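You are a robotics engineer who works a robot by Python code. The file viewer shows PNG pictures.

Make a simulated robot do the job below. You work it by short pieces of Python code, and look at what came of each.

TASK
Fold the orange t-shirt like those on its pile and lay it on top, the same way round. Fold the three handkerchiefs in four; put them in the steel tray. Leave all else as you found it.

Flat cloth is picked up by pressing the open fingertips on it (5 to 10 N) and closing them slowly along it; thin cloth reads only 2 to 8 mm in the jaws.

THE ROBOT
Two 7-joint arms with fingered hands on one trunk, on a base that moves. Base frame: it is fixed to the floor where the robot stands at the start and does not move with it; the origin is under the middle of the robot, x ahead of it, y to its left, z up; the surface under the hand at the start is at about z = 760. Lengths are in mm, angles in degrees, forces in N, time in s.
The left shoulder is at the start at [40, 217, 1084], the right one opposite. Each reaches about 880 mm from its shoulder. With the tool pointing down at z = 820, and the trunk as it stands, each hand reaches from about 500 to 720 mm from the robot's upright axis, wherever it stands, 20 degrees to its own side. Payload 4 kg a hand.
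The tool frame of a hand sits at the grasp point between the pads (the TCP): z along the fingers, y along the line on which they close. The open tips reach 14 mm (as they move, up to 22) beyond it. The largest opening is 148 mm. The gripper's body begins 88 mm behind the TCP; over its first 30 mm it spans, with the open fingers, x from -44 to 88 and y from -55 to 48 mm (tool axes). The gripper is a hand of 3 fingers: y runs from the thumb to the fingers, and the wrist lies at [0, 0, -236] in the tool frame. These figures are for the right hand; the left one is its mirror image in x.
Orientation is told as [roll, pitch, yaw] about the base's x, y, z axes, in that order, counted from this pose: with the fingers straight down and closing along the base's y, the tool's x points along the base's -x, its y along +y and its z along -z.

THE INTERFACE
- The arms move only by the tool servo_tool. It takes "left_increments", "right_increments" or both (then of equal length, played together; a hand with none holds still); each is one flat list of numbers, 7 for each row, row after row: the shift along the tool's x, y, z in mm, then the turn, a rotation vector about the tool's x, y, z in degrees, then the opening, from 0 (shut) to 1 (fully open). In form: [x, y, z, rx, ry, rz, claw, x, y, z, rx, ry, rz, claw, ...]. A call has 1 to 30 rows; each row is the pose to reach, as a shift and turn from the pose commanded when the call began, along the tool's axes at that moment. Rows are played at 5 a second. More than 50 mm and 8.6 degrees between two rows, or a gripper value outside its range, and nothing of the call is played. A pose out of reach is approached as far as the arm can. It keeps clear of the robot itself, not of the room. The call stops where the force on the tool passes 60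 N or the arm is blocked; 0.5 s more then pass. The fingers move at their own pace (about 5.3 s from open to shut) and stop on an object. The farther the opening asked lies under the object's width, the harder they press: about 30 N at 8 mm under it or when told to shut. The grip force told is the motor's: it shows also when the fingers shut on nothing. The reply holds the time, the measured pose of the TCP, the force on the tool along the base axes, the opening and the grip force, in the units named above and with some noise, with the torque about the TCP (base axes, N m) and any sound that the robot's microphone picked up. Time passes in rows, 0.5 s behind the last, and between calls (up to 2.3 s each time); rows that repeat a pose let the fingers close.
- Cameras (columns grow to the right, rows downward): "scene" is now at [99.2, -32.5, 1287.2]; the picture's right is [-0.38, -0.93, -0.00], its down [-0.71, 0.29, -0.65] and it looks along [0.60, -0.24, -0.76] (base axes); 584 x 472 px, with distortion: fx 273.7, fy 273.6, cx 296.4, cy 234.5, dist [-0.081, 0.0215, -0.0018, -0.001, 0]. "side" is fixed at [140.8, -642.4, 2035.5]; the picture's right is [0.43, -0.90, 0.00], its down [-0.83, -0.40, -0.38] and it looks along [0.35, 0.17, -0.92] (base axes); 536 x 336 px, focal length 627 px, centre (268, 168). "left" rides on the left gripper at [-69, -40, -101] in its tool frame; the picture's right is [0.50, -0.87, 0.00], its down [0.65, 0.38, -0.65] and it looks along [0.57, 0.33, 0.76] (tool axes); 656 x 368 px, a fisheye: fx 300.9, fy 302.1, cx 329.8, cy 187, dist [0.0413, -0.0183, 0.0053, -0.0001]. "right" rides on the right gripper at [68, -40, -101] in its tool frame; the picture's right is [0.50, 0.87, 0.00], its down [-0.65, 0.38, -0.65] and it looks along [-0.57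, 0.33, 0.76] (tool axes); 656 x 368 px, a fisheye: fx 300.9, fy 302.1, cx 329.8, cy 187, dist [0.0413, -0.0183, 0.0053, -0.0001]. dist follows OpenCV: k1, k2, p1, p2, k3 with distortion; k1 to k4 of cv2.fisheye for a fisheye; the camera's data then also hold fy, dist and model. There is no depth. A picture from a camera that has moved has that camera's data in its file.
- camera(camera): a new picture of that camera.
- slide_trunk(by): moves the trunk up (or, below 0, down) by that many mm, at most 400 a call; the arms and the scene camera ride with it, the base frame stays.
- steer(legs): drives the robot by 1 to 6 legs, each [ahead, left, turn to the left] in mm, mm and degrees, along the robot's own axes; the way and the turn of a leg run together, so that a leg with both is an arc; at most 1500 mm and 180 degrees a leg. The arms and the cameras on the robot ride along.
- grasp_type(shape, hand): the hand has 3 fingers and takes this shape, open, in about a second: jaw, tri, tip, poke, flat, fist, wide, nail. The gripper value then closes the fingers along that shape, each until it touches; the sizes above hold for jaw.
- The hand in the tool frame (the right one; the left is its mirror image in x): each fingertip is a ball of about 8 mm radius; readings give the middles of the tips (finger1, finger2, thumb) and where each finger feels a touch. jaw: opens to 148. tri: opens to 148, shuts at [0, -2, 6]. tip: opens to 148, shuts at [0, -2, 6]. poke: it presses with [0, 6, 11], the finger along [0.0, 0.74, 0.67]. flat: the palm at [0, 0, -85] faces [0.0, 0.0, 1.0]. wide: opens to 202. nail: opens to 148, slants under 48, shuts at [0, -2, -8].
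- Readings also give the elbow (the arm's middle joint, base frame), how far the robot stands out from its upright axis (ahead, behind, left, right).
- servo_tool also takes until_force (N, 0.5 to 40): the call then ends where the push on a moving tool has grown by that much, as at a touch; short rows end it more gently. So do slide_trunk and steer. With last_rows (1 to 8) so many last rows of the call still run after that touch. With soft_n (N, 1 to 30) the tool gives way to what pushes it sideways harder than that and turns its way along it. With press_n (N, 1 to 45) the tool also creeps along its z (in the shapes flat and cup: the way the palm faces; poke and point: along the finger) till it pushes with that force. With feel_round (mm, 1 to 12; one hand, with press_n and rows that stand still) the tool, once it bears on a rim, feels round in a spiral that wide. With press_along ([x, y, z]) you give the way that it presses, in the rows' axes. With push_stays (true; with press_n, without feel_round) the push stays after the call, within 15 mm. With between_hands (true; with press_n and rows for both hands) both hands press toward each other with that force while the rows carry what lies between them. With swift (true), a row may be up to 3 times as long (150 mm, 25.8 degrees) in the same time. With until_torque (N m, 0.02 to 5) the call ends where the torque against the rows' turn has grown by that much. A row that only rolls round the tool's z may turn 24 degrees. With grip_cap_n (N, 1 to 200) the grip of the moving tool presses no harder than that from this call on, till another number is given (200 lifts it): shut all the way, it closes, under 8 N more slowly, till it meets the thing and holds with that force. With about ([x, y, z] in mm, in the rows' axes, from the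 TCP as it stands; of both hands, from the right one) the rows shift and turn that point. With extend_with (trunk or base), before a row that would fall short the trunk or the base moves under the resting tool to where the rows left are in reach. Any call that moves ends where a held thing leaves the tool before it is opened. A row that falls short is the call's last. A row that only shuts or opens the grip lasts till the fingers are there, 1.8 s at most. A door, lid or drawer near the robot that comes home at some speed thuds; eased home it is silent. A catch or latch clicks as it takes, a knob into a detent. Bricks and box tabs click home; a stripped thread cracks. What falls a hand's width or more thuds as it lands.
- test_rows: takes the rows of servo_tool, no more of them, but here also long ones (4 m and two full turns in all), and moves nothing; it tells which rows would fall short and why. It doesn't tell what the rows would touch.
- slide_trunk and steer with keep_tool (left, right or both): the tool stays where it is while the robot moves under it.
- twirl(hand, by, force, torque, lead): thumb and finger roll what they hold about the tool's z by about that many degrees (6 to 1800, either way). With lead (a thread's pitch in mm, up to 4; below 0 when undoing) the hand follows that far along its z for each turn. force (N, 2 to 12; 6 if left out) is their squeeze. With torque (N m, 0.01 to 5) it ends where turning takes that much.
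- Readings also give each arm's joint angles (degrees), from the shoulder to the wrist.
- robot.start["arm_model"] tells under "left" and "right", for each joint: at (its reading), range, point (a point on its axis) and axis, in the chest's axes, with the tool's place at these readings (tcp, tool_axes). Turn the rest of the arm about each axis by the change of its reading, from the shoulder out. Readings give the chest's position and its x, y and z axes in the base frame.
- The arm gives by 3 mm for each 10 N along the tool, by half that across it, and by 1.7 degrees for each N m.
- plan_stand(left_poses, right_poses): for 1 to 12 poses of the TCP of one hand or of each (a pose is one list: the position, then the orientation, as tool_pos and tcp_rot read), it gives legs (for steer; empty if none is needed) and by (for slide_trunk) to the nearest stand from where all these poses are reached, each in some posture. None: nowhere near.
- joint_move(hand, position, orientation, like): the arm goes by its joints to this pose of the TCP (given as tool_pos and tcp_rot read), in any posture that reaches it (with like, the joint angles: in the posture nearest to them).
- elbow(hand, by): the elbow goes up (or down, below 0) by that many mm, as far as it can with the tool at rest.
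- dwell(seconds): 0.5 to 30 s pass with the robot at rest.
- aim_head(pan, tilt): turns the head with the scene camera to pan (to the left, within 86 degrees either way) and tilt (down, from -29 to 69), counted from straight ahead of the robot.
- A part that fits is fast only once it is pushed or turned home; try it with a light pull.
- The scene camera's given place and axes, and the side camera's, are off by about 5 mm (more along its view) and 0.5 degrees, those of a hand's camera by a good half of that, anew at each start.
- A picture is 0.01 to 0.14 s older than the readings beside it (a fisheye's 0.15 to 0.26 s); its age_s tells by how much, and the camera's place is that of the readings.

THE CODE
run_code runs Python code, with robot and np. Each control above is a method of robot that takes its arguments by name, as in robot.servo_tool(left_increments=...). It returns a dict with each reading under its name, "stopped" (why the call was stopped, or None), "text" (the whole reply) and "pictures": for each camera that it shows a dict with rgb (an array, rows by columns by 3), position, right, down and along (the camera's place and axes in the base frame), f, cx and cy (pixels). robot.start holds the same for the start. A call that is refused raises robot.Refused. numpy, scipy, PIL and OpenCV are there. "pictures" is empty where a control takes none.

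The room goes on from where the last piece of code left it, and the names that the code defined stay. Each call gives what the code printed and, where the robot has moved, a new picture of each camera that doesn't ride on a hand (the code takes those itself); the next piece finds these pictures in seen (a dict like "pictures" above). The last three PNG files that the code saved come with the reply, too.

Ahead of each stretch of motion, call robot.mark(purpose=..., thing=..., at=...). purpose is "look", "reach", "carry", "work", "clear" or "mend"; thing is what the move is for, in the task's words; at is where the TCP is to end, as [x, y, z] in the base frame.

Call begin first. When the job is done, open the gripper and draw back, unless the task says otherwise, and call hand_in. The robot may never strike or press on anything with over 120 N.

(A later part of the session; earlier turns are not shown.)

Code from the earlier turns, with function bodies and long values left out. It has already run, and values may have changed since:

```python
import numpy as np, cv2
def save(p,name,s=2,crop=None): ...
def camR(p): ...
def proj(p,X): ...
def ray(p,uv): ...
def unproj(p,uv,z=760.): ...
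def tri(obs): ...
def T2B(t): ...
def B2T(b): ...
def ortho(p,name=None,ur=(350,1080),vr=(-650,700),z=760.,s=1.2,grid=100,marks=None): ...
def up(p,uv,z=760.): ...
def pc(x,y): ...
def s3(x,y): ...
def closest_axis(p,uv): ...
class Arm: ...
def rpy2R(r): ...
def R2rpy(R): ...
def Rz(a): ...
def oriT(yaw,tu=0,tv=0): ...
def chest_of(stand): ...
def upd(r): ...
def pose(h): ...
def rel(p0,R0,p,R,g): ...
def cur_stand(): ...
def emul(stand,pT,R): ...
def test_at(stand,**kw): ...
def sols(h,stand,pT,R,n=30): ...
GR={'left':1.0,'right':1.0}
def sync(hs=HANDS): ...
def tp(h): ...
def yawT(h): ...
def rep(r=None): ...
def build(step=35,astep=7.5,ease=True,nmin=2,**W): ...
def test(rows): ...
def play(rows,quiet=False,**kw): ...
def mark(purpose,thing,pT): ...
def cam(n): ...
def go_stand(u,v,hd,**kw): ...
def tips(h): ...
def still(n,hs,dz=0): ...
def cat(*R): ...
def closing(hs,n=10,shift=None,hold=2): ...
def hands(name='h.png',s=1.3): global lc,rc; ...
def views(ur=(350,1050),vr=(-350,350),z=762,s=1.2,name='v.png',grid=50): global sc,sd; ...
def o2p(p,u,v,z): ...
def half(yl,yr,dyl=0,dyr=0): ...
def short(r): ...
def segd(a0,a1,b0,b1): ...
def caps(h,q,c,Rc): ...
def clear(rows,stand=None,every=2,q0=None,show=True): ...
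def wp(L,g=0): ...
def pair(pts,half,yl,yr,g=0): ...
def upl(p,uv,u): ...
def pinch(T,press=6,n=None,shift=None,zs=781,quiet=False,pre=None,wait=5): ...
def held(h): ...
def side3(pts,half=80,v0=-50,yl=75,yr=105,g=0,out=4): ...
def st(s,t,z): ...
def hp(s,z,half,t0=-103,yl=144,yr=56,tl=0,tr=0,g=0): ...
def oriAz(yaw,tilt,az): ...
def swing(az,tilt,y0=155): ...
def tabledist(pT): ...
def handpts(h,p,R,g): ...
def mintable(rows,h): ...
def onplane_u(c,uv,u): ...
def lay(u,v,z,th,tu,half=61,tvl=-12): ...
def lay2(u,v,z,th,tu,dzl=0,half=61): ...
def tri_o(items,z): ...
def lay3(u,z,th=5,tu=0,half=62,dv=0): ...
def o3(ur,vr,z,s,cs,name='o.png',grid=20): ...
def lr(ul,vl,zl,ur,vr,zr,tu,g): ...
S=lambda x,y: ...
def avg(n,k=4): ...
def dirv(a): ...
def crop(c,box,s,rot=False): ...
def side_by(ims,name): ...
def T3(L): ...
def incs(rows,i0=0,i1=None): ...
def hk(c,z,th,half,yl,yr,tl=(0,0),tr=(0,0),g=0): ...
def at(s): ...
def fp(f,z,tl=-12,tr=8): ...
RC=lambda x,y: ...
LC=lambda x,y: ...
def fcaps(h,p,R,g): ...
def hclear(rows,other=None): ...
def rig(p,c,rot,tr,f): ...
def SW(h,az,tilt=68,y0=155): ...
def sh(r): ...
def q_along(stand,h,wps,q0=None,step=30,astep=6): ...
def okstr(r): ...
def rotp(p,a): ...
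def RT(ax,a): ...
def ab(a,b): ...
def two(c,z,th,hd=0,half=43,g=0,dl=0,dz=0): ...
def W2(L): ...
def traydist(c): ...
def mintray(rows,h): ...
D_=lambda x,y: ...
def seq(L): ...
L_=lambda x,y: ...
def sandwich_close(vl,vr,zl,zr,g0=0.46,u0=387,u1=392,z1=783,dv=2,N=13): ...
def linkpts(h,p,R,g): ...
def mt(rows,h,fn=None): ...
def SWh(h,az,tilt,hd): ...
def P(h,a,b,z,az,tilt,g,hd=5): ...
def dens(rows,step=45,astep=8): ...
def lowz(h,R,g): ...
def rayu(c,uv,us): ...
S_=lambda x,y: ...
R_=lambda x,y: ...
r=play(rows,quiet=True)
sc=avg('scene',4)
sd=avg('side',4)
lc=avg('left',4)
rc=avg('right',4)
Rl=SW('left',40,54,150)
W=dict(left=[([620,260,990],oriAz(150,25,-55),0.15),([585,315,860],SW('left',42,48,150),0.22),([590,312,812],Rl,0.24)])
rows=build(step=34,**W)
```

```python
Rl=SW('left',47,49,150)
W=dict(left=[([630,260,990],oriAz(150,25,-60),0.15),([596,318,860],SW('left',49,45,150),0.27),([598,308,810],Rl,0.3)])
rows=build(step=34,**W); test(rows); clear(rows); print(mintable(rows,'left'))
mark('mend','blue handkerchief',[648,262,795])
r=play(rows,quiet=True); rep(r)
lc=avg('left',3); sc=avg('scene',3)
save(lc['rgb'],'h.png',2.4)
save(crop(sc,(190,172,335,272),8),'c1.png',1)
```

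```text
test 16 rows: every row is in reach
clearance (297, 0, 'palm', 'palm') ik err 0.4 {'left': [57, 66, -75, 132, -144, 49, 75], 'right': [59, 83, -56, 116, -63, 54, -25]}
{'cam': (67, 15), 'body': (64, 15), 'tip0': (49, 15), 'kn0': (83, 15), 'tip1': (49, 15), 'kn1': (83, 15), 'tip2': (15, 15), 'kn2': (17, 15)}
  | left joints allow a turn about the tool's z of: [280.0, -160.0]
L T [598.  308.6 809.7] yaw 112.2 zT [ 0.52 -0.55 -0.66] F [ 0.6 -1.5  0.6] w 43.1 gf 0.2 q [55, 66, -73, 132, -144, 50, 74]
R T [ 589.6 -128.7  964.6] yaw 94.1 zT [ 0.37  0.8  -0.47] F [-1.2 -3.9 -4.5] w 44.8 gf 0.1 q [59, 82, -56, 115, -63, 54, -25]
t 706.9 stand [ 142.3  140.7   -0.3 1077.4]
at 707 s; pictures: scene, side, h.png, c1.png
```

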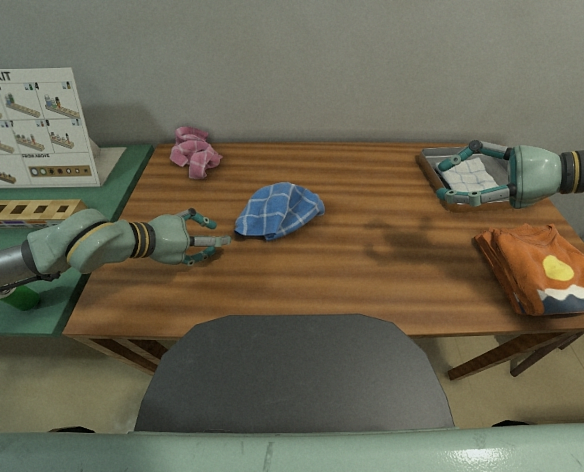

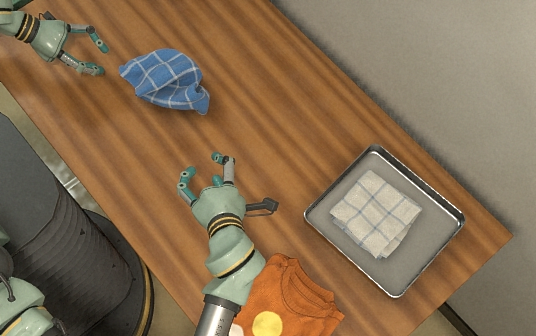

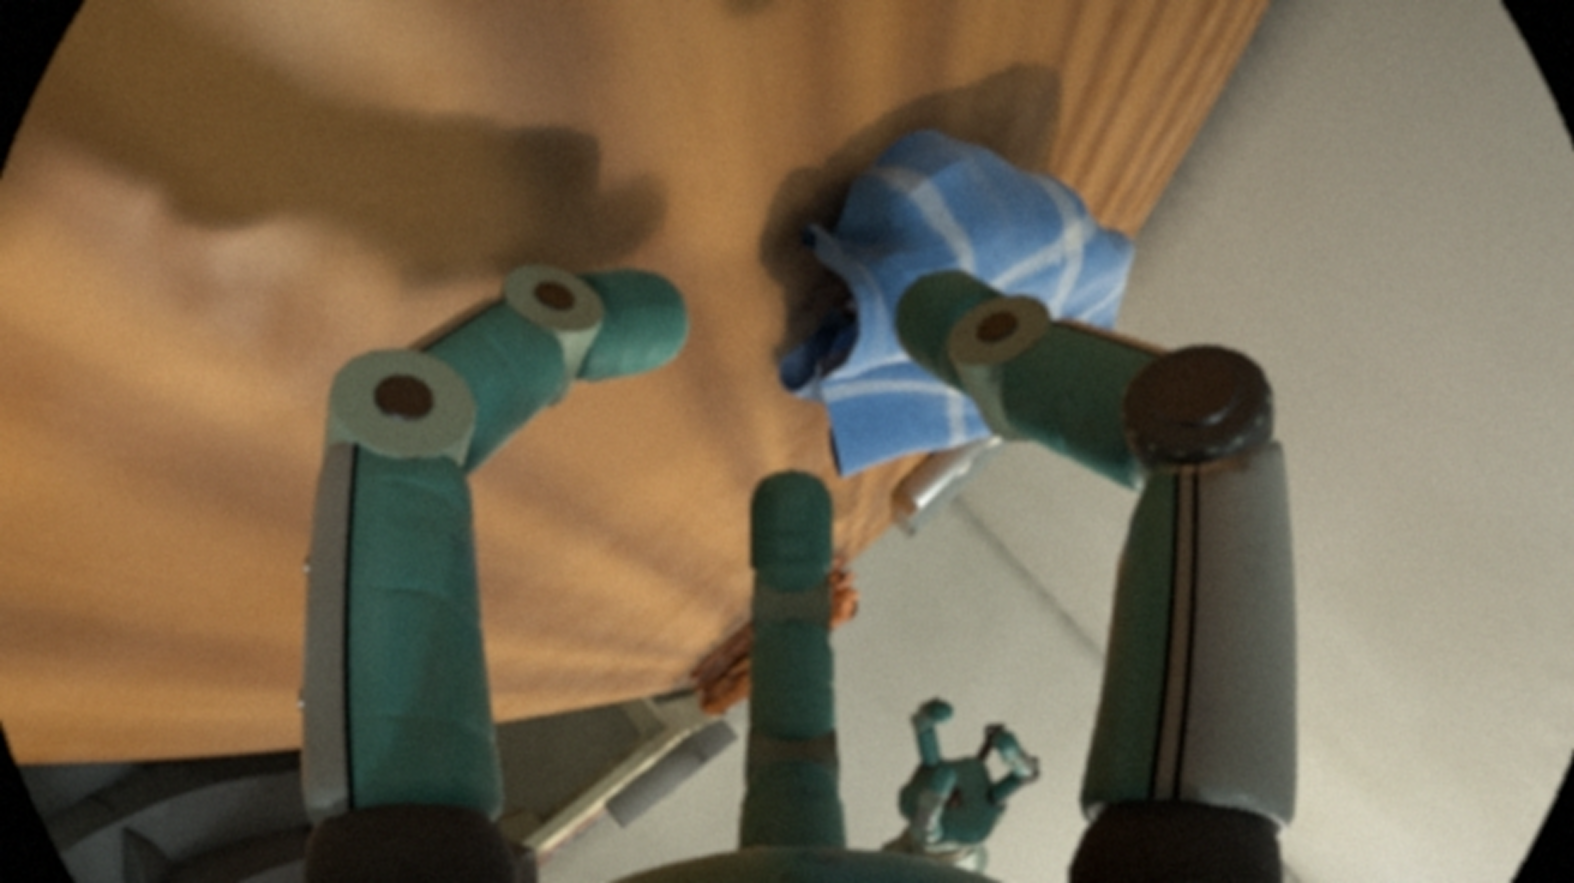

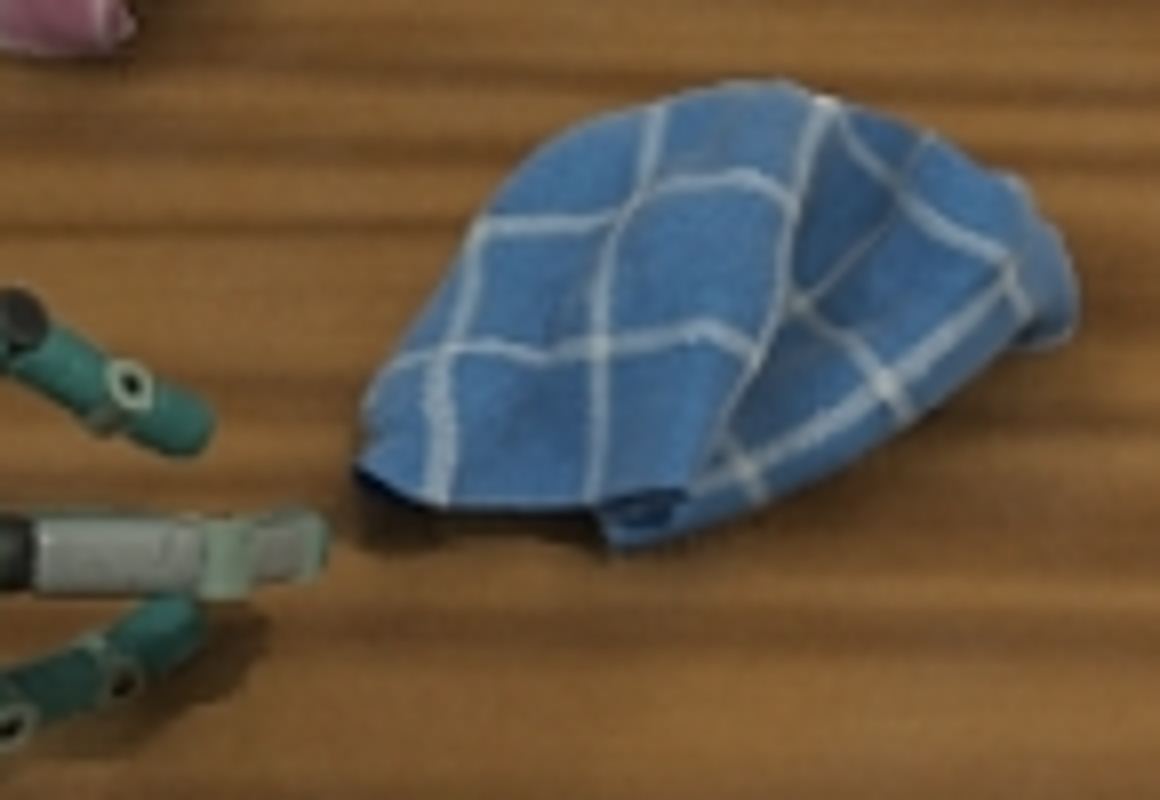

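```python
lc=avg('left',5)
a=crop(lc,(310,45,420,205),6); a=np.clip((np.array(a,float)/255)**0.7*255,0,255).astype(np.uint8)
save(a,'c1.png',1)
for p in ([631,280,789],[621,257,787],[627,214,777],[668,257,799],[640,262,769]): print(p,np.round((np.array(proj(lc,T2B(np.array(p,float))))-[310,45])*6))
for uv in ((808,238),(838,222),(858,310),(785,370)): print(uv,[np.round(up(lc,(uv[0]/2.4,uv[1]/2.4),z)[0]).tolist() for z in (765,775,785)])
```

```text
[631, 280, 789] [260. 466.]
[621, 257, 787] [178. 615.]
[627, 214, 777] [177. 665.]
[668, 257, 799] [573. 423.]
[640, 262, 769] [196. 373.]
(808, 238) [[639.0, 268.0, 765.0], [632.0, 288.0, 775.0], [624.0, 307.0, 785.0]]
(838, 222) [[649.0, 265.0, 765.0], [641.0, 285.0, 775.0], [632.0, 305.0, 785.0]]
(858, 310) [[657.0, 201.0, 765.0], [648.0, 229.0, 775.0], [638.0, 256.0, 785.0]]
(785, 370) [[623.0, 202.0, 765.0], [618.0, 229.0, 775.0], [612.0, 257.0, 785.0]]
at 707 s; pictures: c1.png
```

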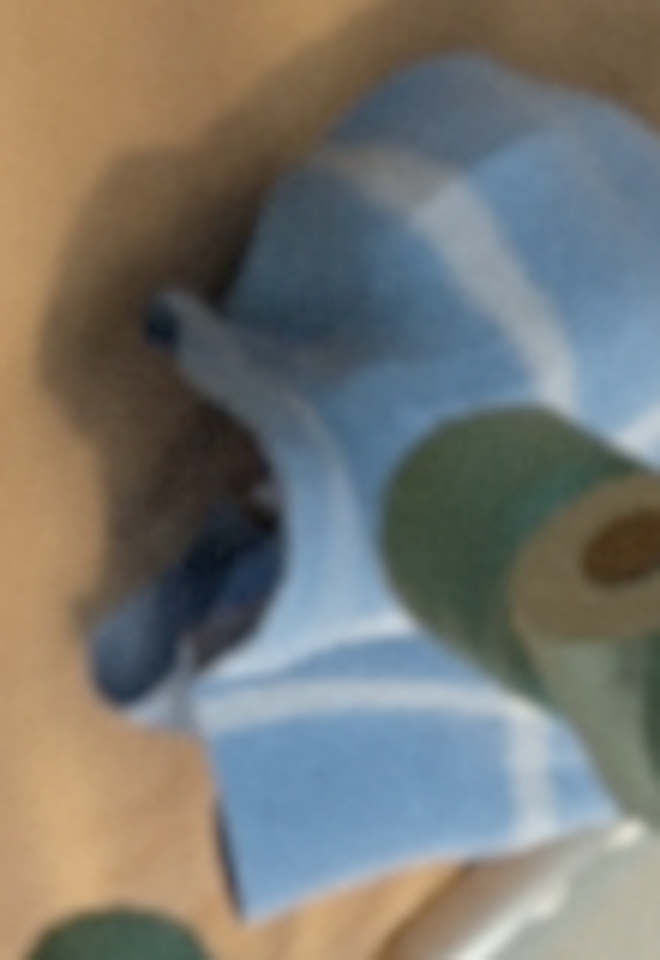

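```python
Rl=SW('left',43,46,172); g=0.3
lp=linkpts('left',T2B(np.zeros(3)),Rl,g)
print({k:np.round(c).tolist() for k,(c,_) in lp.items() if k[0] in 'tdk'})
tip=np.array([645,264,770.]); tcp=tip-lp['t1'][0]; print(tcp)
d=np.array([np.cos(np.radians(-20)),np.sin(np.radians(-20)),0])
W=dict(left=[(list(tcp-48*d+[0,0,3]),Rl,g),(list(tcp-25*d),Rl,g),(list(tcp),Rl,g)])
rows=build(step=14,**W); test(rows); clear(rows); print(mt(rows,'left',lambda c:c[2]-760))
print({k:np.round(c+tcp).tolist() for k,(c,_) in lp.items() if k[0] in 'td'})
```

```text
{'t0': [26.0, 17.0, -1.0], 'd0': [24.0, 34.0, 14.0], 'k0': [17.0, 59.0, 38.0], 't1': [-19.0, 2.0, -24.0], 'd1': [-38.0, 14.0, -18.0], 'k1': [-64.0, 32.0, -5.0], 't2': [3.0, -28.0, 13.0], 'd2': [-8.0, -28.0, 33.0], 'k2': [-25.0, -23.0, 63.0]}
[663.78429562 261.95224539 794.30960323]
test 9 rows: every row is in reach
clearance (317, 0, 'up', 'up') ik err 0.3 {'left': [56, 50, -69, 120, -149, 63, 94], 'right': [59, 82, -56, 115, -63, 54, -25]}
t1:14 t1:11 t1:8 t1:6 t1:4 t1:2 t1:2 t1:2 t1:2
{'t0': [689.0, 279.0, 793.0], 'd0': [688.0, 296.0, 808.0], 't1': [645.0, 264.0, 770.0], 'd1': [626.0, 276.0, 776.0], 't2': [666.0, 234.0, 807.0], 'd2': [656.0, 234.0, 828.0]}
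at 707 s; pictures: scene, side
```

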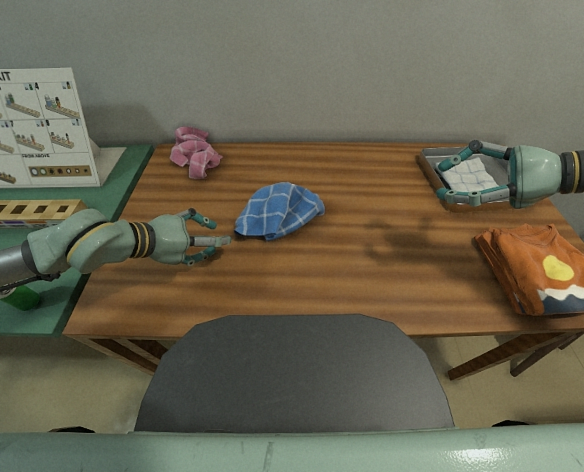

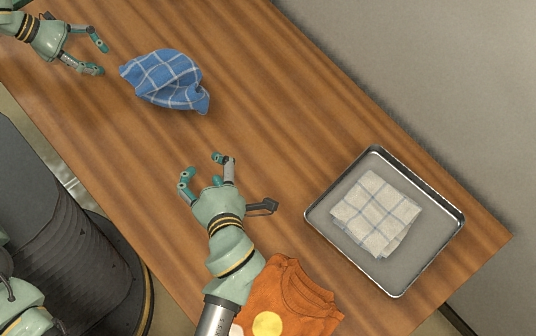

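```python
Rl=SW('left',44,53,158); g=0.33
lp=linkpts('left',T2B(np.zeros(3)),Rl,g)
tcp=np.array([640,261,774.])-lp['t1'][0]; print(tcp)
print({k:np.round(c+tcp).tolist() for k,(c,_) in lp.items() if k[0] in 'td'})
d=np.array([np.cos(np.radians(-18)),np.sin(np.radians(-18)),0])
W=dict(left=[(list(tcp-42*d+[0,0,0]),Rl,g),(list(tcp-20*d+[0,0,-2]),Rl,g),(list(tcp),Rl,g)])
rows=build(step=14,**W); test(rows); clear(rows); print(mt(rows,'left',lambda c:c[2]-760))
r=play(rows,quiet=True); rep(r); print(np.round(tips('left')))
lc=avg('left',3); sc=avg('scene',3); sd=avg('side',3)
save(crop(lc,(200,0,520,260),4),'h.png',1)
side_by([crop(sc,(200,172,335,262),7),crop(sd,(80,28,220,125),6.5)],'c1.png')
```

```text
[653.58557386 254.15339963 803.25006666]
{'t0': [683.0, 267.0, 809.0], 'd0': [681.0, 284.0, 825.0], 't1': [640.0, 261.0, 774.0], 'd1': [623.0, 276.0, 777.0], 't2': [648.0, 224.0, 816.0], 'd2': [633.0, 226.0, 833.0]}
test 9 rows: every row is in reach
clearance (317, 0, 'up', 'up') ik err 0.3 {'left': [53, 52, -70, 124, -153, 54, 87], 'right': [59, 82, -56, 115, -63, 54, -25]}
t1:14 t1:12 t1:9 t1:7 t1:5 t1:4 t1:4 t1:5 t1:6
  | left joints allow a turn about the tool's z of: [290.0, -140.0]
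L T [653.6 254.2 802.7] yaw 122.1 zT [ 0.57 -0.56 -0.6 ] F [ 0.4 -0.9  0.6] w 46.9 gf 0.1 q [53, 53, -70, 124, -153, 53, 87]
R T [ 589.6 -129.1  964.4] yaw 94.1 zT [ 0.37  0.8  -0.47] F [-1.4 -3.8 -4.4] w 44.8 gf 0.1 q [59, 83, -56, 115, -63, 54, -25]
t 709.1 stand [ 142.3  140.7   -0.3 1077.4]
[[640. 261. 773.]
 [648. 225. 815.]
 [683. 268. 809.]]
at 709 s; pictures: scene, side, h.png, c1.png
```

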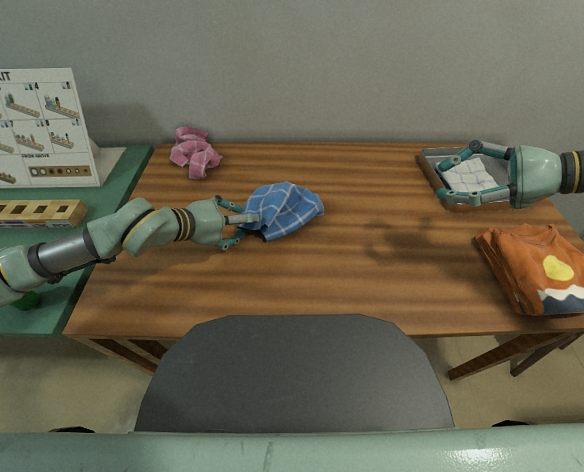

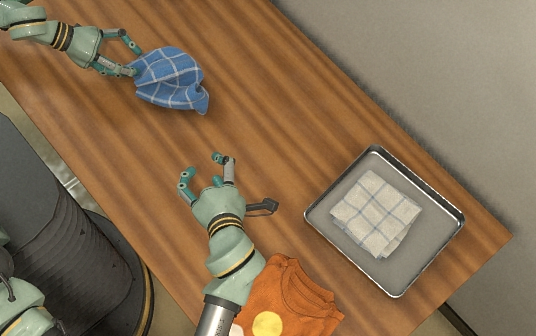

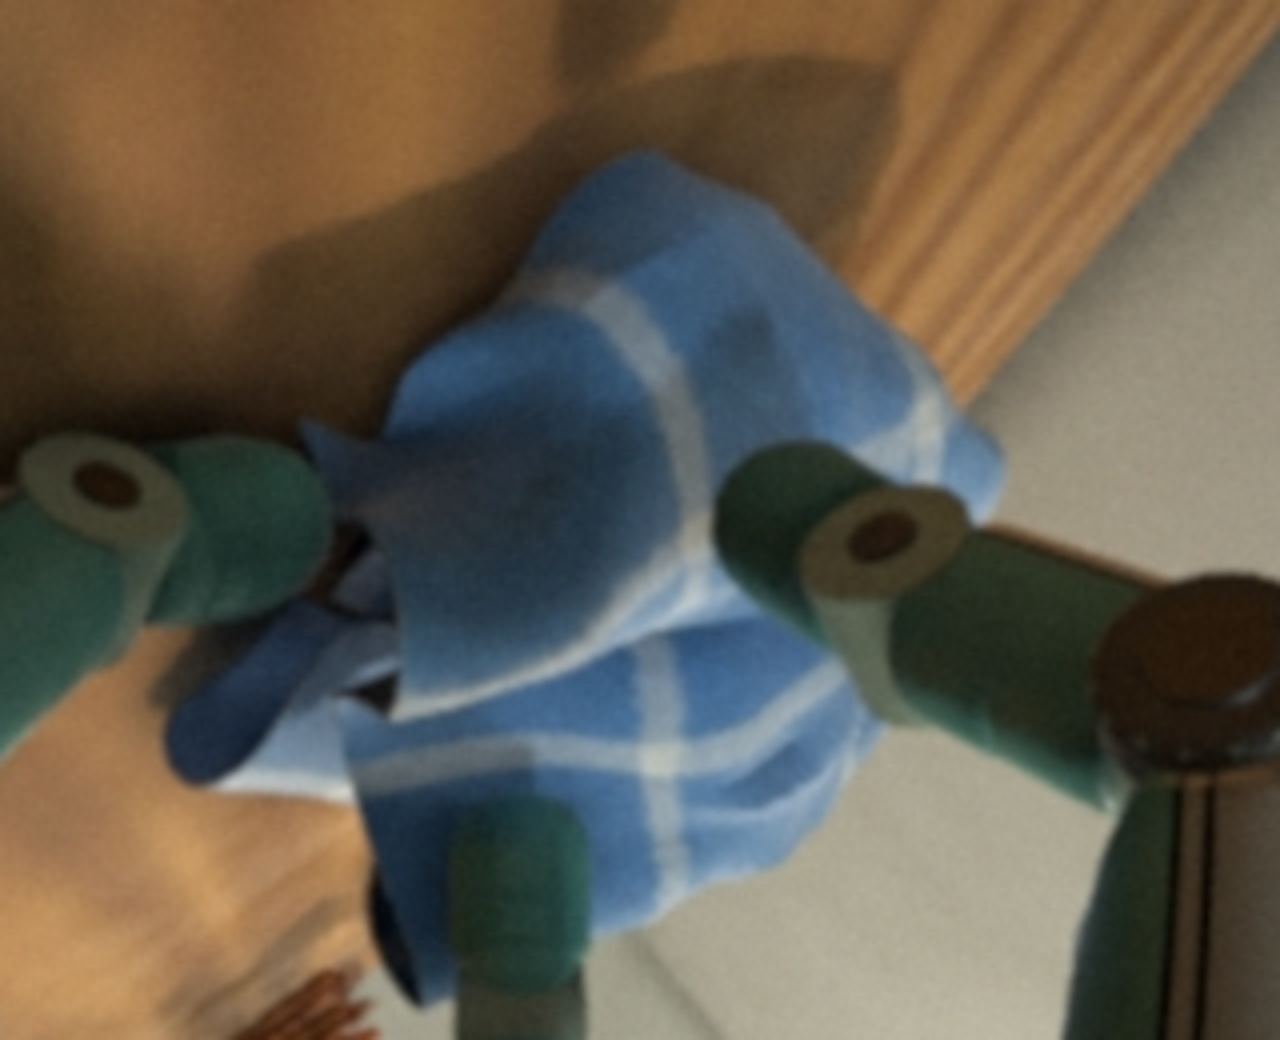

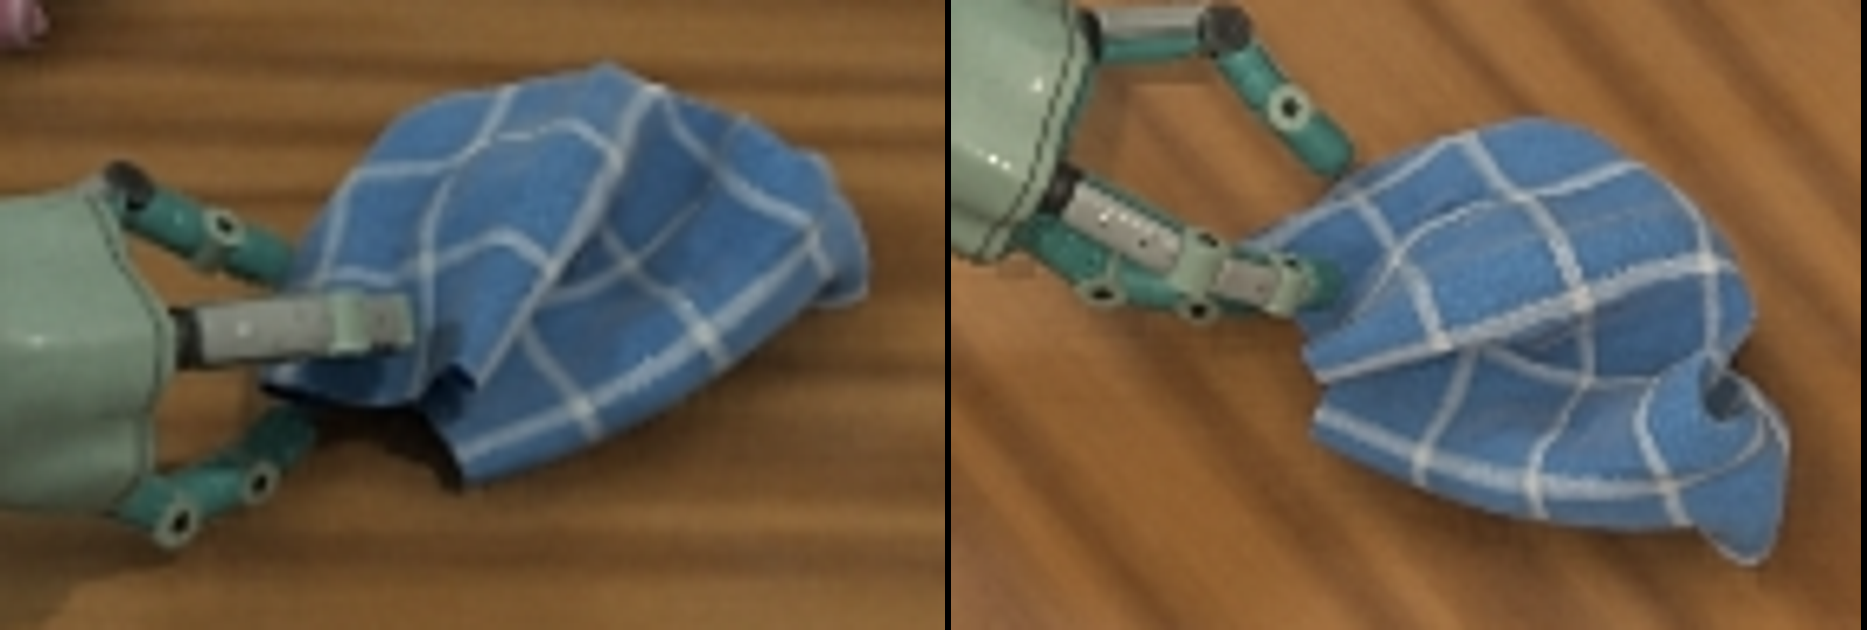

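```python
print('line1 end',T3([(lc,(200+390/4,715/4)),(sc,(200+345/7,172+403/7))]))
print('left end',T3([(lc,(200+335/4,515/4)),(sc,(200+262/7,172+385/7))]))
print('line2 end',T3([(lc,(200+355/4,780/4)),(sc,(200+425/7,172+400/7))]))
print('x2',T3([(lc,(200+660/4,758/4)),(sc,(200+427/7,172+265/7)),(sd,(80+(1405-951)/6.5,28+255/6.5))]))
print('x1',T3([(lc,(200+690/4,550/4)),(sc,(200+322/7,172+272/7)),(sd,(80+(1360-951)/6.5,28+205/6.5))]))
print('curl tip',[np.round(up(lc,(200+303/4,420/4),z)[0]).tolist() for z in (762,770,778)])
```

```text
line1 end (array([638., 246., 793.]), [5.1, 5.1])
left end (array([645., 275., 785.]), [0.8, 0.8])
line2 end (array([636., 219., 792.]), [2.4, 2.4])
x2 (array([675., 216., 815.]), [2.5, 4.0, 4.2])
x1 (array([681., 252., 801.]), [1.4, 4.3, 4.3])
curl tip [[655.0, 251.0, 762.0], [650.0, 267.0, 770.0], [646.0, 283.0, 778.0]]
at 709 s; pictures: none, as the robot has not moved
```

```python
def at_tip(h,k,tip,R,g): return np.array(tip,float)-linkpts(h,T2B(np.zeros(3)),R,g)[k][0]
sq=[((641,255,775),0.33),((646,250,778),0.33),((654,249,781),0.33),((661,250,783),0.31),((663,252,785),0.27),((664,254,787),0.23),((664,256,788),0.19),((664,257,789),0.15),((664,258,790),0.11),((664,258,790),0.07),((664,258,790),0.03),((664,258,790),0),((664,258,790),0),((664,258,790),0)]
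rows={'left':[(T2B(at_tip('left','t1',p,Rl,max(g_,0.05))),Rl,g_) for p,g_ in sq]}
r=play(rows,quiet=True); rep(r); print(np.round(tips('left')))
lc=avg('left',2); a=crop(lc,(200,0,520,260),2.8)
if held('left'):
    p=tp('left'); rows=build(step=14,left=[(list(p+[-4,4,20]),Rl,0),(list(p+[-4,0,70]),SW('left',46,42,158),0)]); r=play(rows,quiet=True); rep(r)
lc=avg('left',2); sc=avg('scene',2); sd=avg('side',2)
side_by([a,crop(lc,(200,0,520,260),2.8)],'h.png')
side_by([crop(sc,(200,142,335,252),6),crop(sd,(80,8,220,125),5.6)],'c1.png')
```

```text
| left_mean force: [0.67, -1.39, 1.0]
  | right_mean force: [-2.69, -3.08, -4.54]
  | left joints allow a turn about the tool's z of: [290.0, -140.0]
L T [667.1 257.8 802.8] yaw 122.2 zT [ 0.57 -0.56 -0.6 ] F [ 1.  -0.7  1. ] w 17.5 gf 30.1 q [55, 53, -71, 122, -150, 51, 85]
R T [ 589.5 -129.   964.5] yaw 94.1 zT [ 0.37  0.8  -0.47] F [-1.1 -4.  -4.6] w 44.8 gf 0.0 q [59, 83, -56, 115, -63, 54, -25]
t 712.4 stand [ 142.3  140.7   -0.3 1078. ]
[[664. 261. 796.]
 [667. 253. 807.]
 [674. 261. 805.]]
  | left joints allow a turn about the tool's z of: [310.0, -130.0]
L T [663.3 258.  872.2] yaw 117.4 zT [ 0.47 -0.48 -0.74] F [-0.1 -0.9  0.1] w 17.3 gf 30.1 q [74, 51, -74, 122, -135, 70, 76]
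R T [ 589.6 -129.1  964.4] yaw 94.1 zT [ 0.37  0.8  -0.47] F [-1.3 -3.6 -4.3] w 44.8 gf 0.1 q [59, 83, -56, 115, -63, 54, -25]
t 714.5 stand [ 142.3  140.7   -0.3 1077.1]
at 714 s; pictures: scene, side, h.png, c1.png
```

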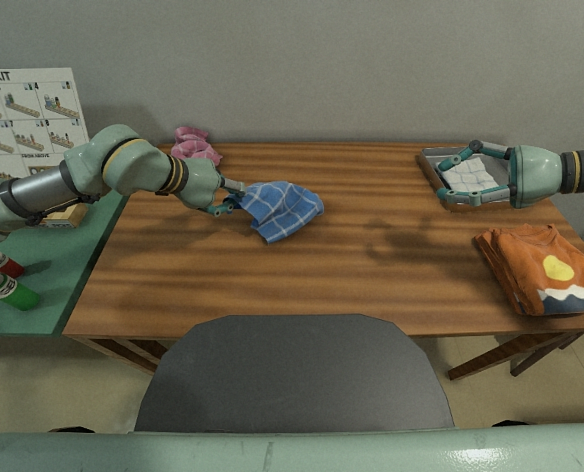

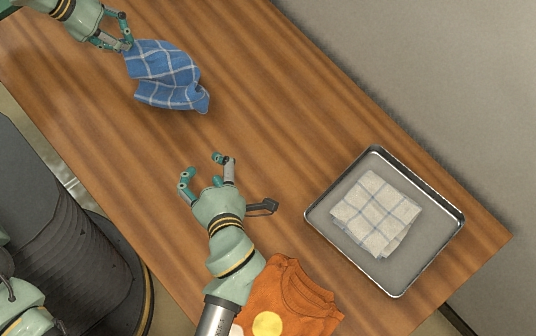

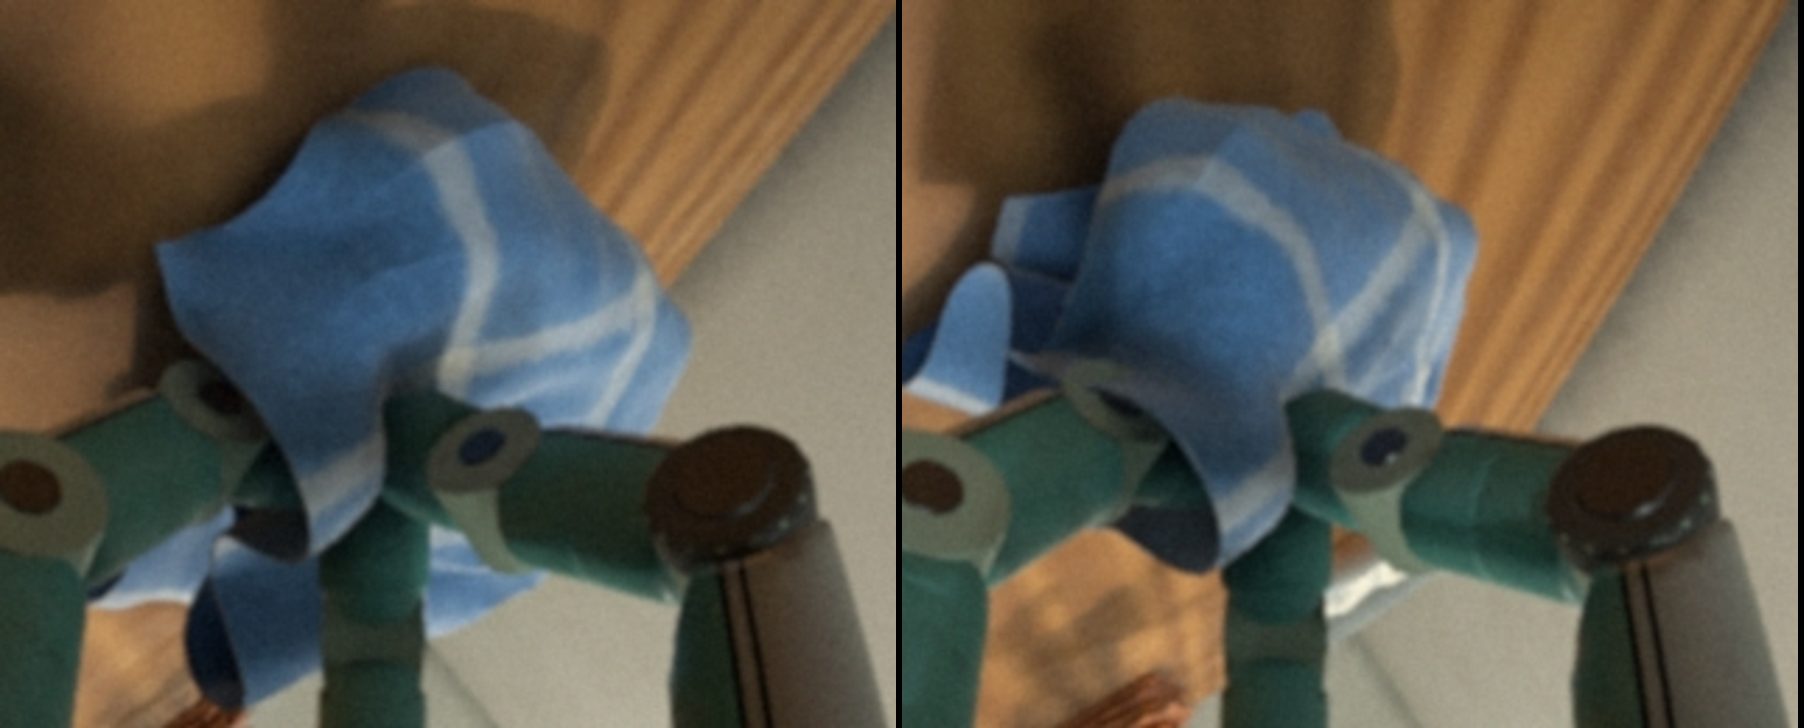

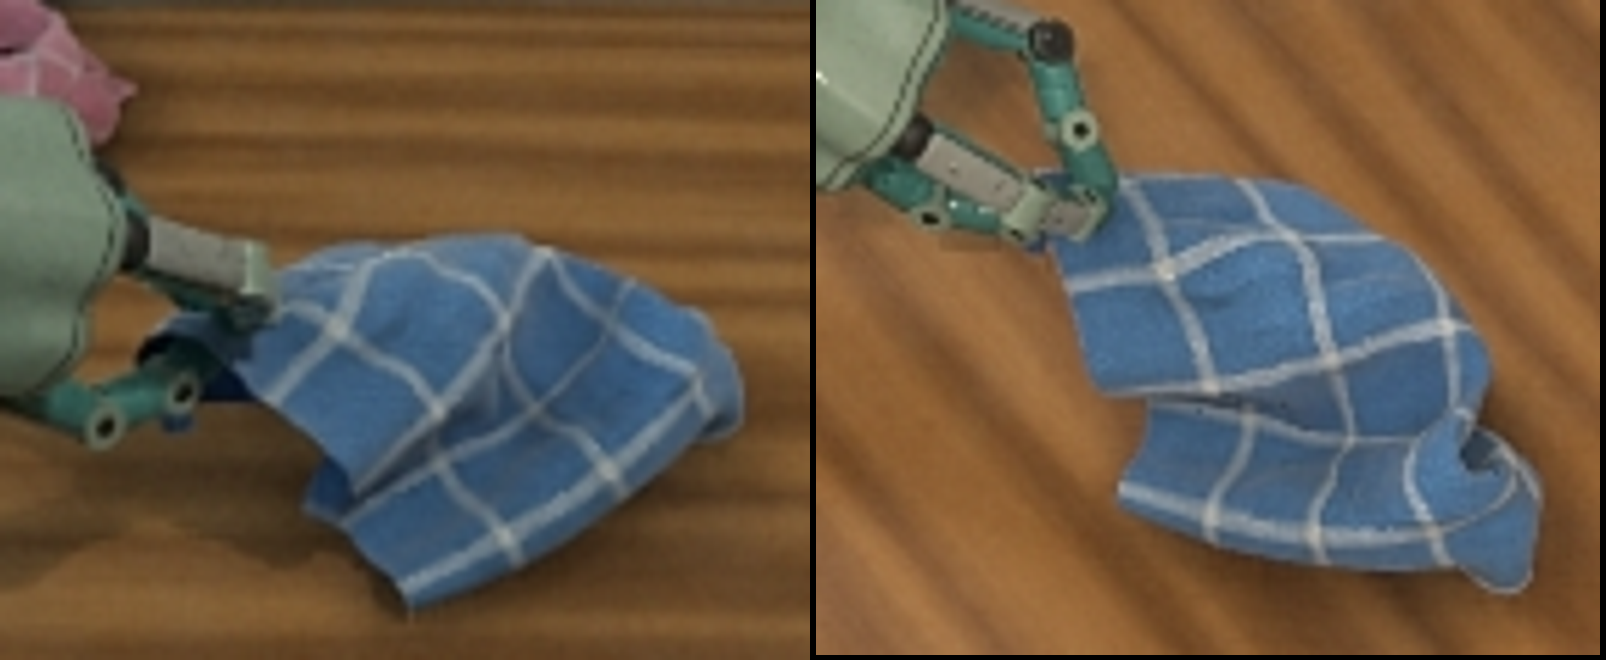

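```python
rows=build(step=22,left=[([670,225,980],SW('left',36,36,160),0),([680,195,1090],SW('left',22,30,164),0),([680,185,1165],SW('left',15,27,168),0)]); test(rows); clear(rows)
mark('work','blue handkerchief',[680,185,1165])
r=play(rows,quiet=True); rep(r)
_=avg('scene',4)
sc=avg('scene',3); sd=avg('side',3); lc=avg('left',3); rc=avg('right',3)
side_by([crop(sc,(210,10,350,240),4),crop(sd,(40,0,220,160),5.75)],'c1.png')
save(np.hstack([lc['rgb'],rc['rgb']]),'h.png',1.4)
```

```text
test 16 rows: every row is in reach
clearance (293, 10, 'palm', 'palm') ik err 0.2 {'left': [119, 19, -78, 85, -127, 121, 91], 'right': [59, 83, -56, 115, -63, 54, -25]}
  | left joints allow a turn about the tool's z of: [270.0, -100.0]
L T [ 679.2  185.4 1164.9] yaw 154.2 zT [ 0.44 -0.12 -0.89] F [ 0.7 -0.1  1.2] w 17.2 gf 29.9 q [120, 20, -78, 87, -126, 120, 92]
R T [ 589.5 -129.4  964.4] yaw 94.2 zT [ 0.37  0.8  -0.47] F [-1.4 -3.6 -4.6] w 44.8 gf 0.0 q [59, 83, -56, 116, -63, 54, -25]
t 718.8 stand [ 142.3  140.7   -0.3 1077.3]
at 723 s; pictures: scene, side, c1.png, h.png
```

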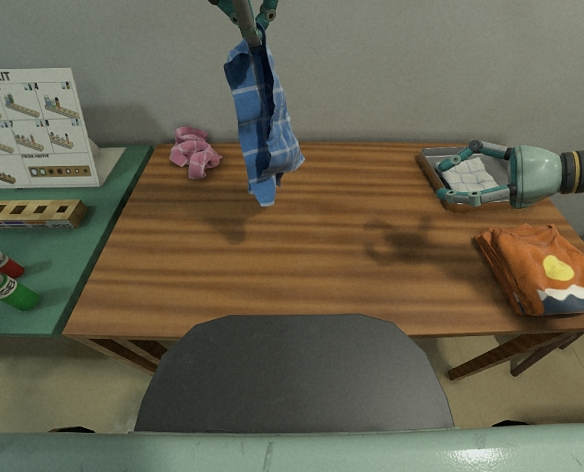

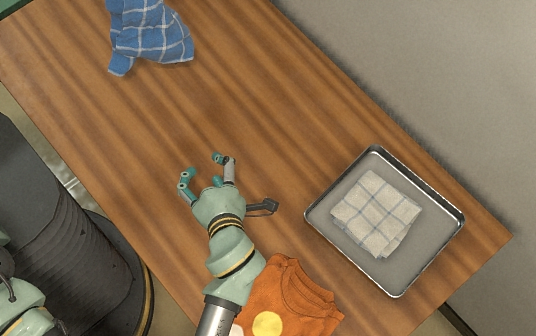

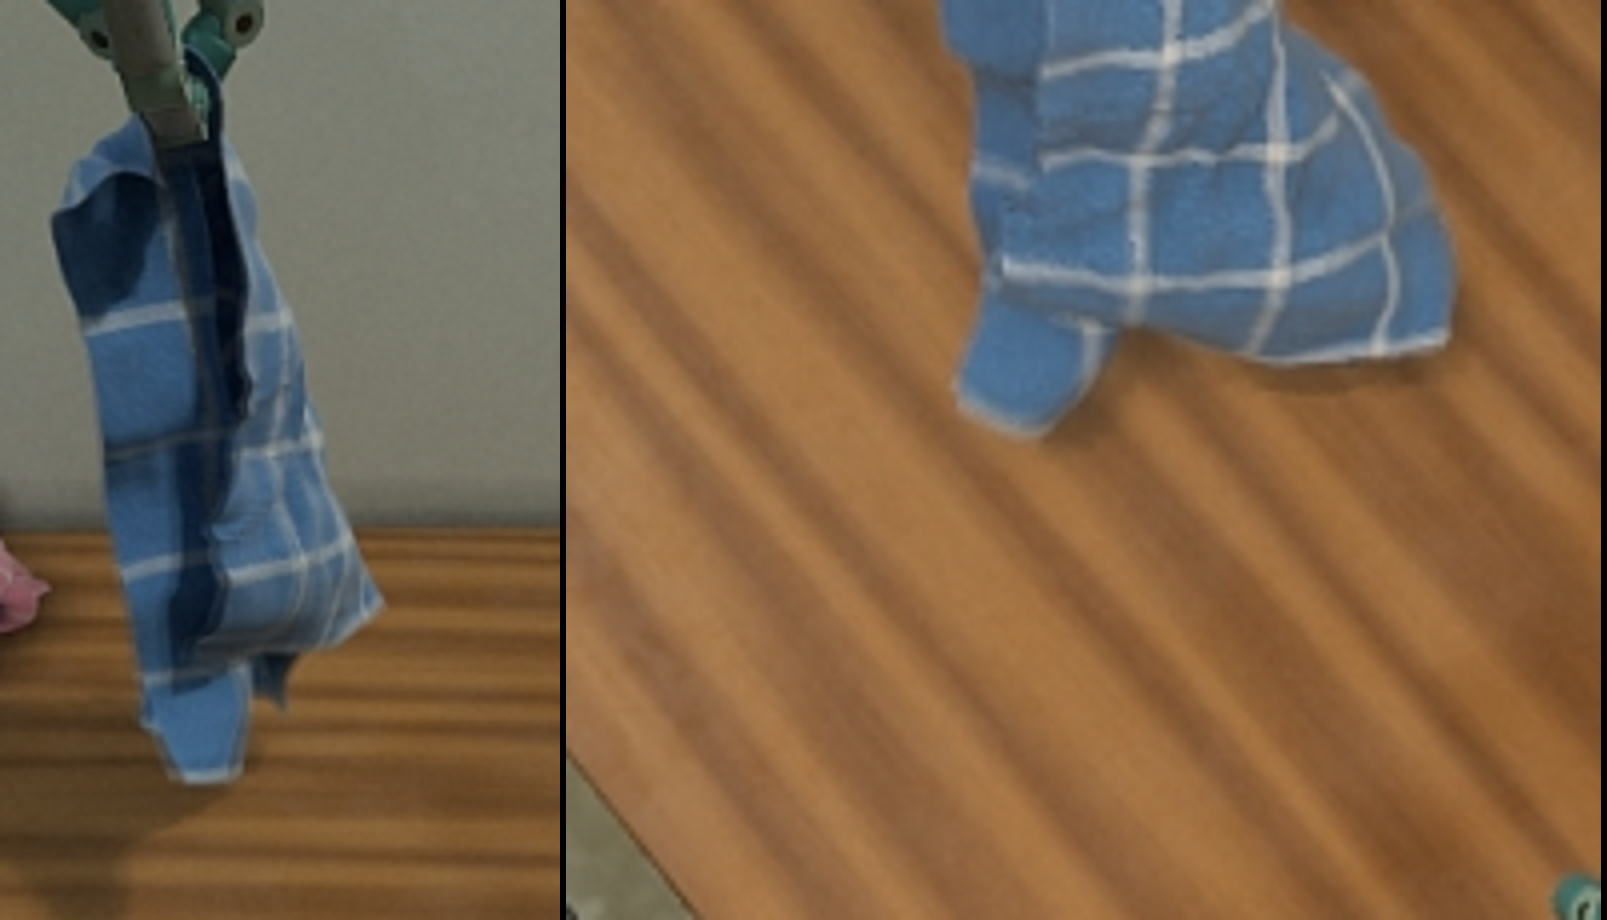

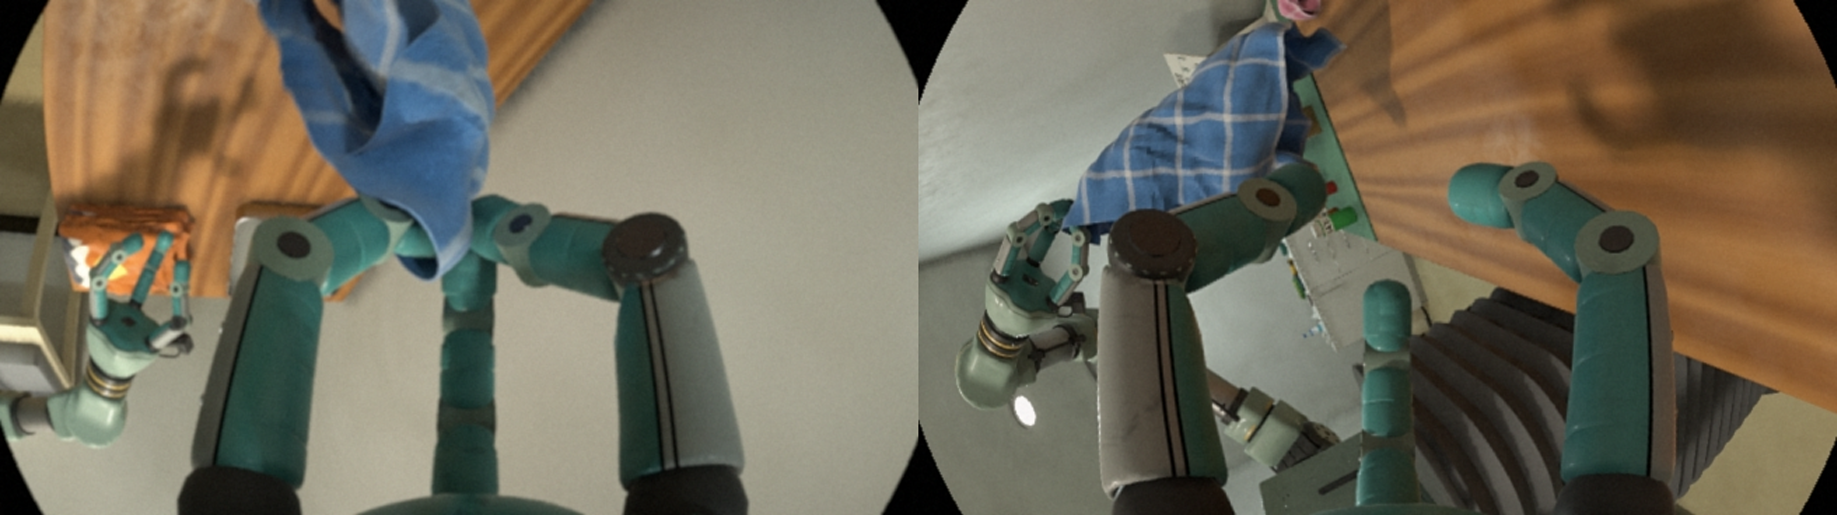

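```python
sc=avg('scene',5); sd=avg('side',5); lc=avg('left',4); rc=avg('right',4)
def br(a,g=0.75): return np.clip((np.array(a,float)/255)**g*255,0,255).astype(np.uint8)
side_by([br(crop(sc,(235,100,315,215),8)),br(crop(sd,(95,0,200,85),9))],'c1.png')
side_by([br(crop(lc,(170,0,370,120),4.5)),br(crop(rc,(180,0,320,150),5))],'c2.png')
print('line5 end',T3([(sc,(267,154.5)),(sd,(116,46.6))]))
print('line4 end',T3([(sc,(270,124)),(sd,(123,27.5))]))
print('C',T3([(sc,(252,204.5)),(sd,(108,70))]))
```

```text
line5 end (array([ 612.,  181., 1006.]), [4.7, 4.7])
line4 end (array([ 637.,  176., 1047.]), [2.5, 2.5])
C (array([589., 213., 912.]), [7.6, 7.6])
at 723 s; pictures: c1.png, c2.png
```

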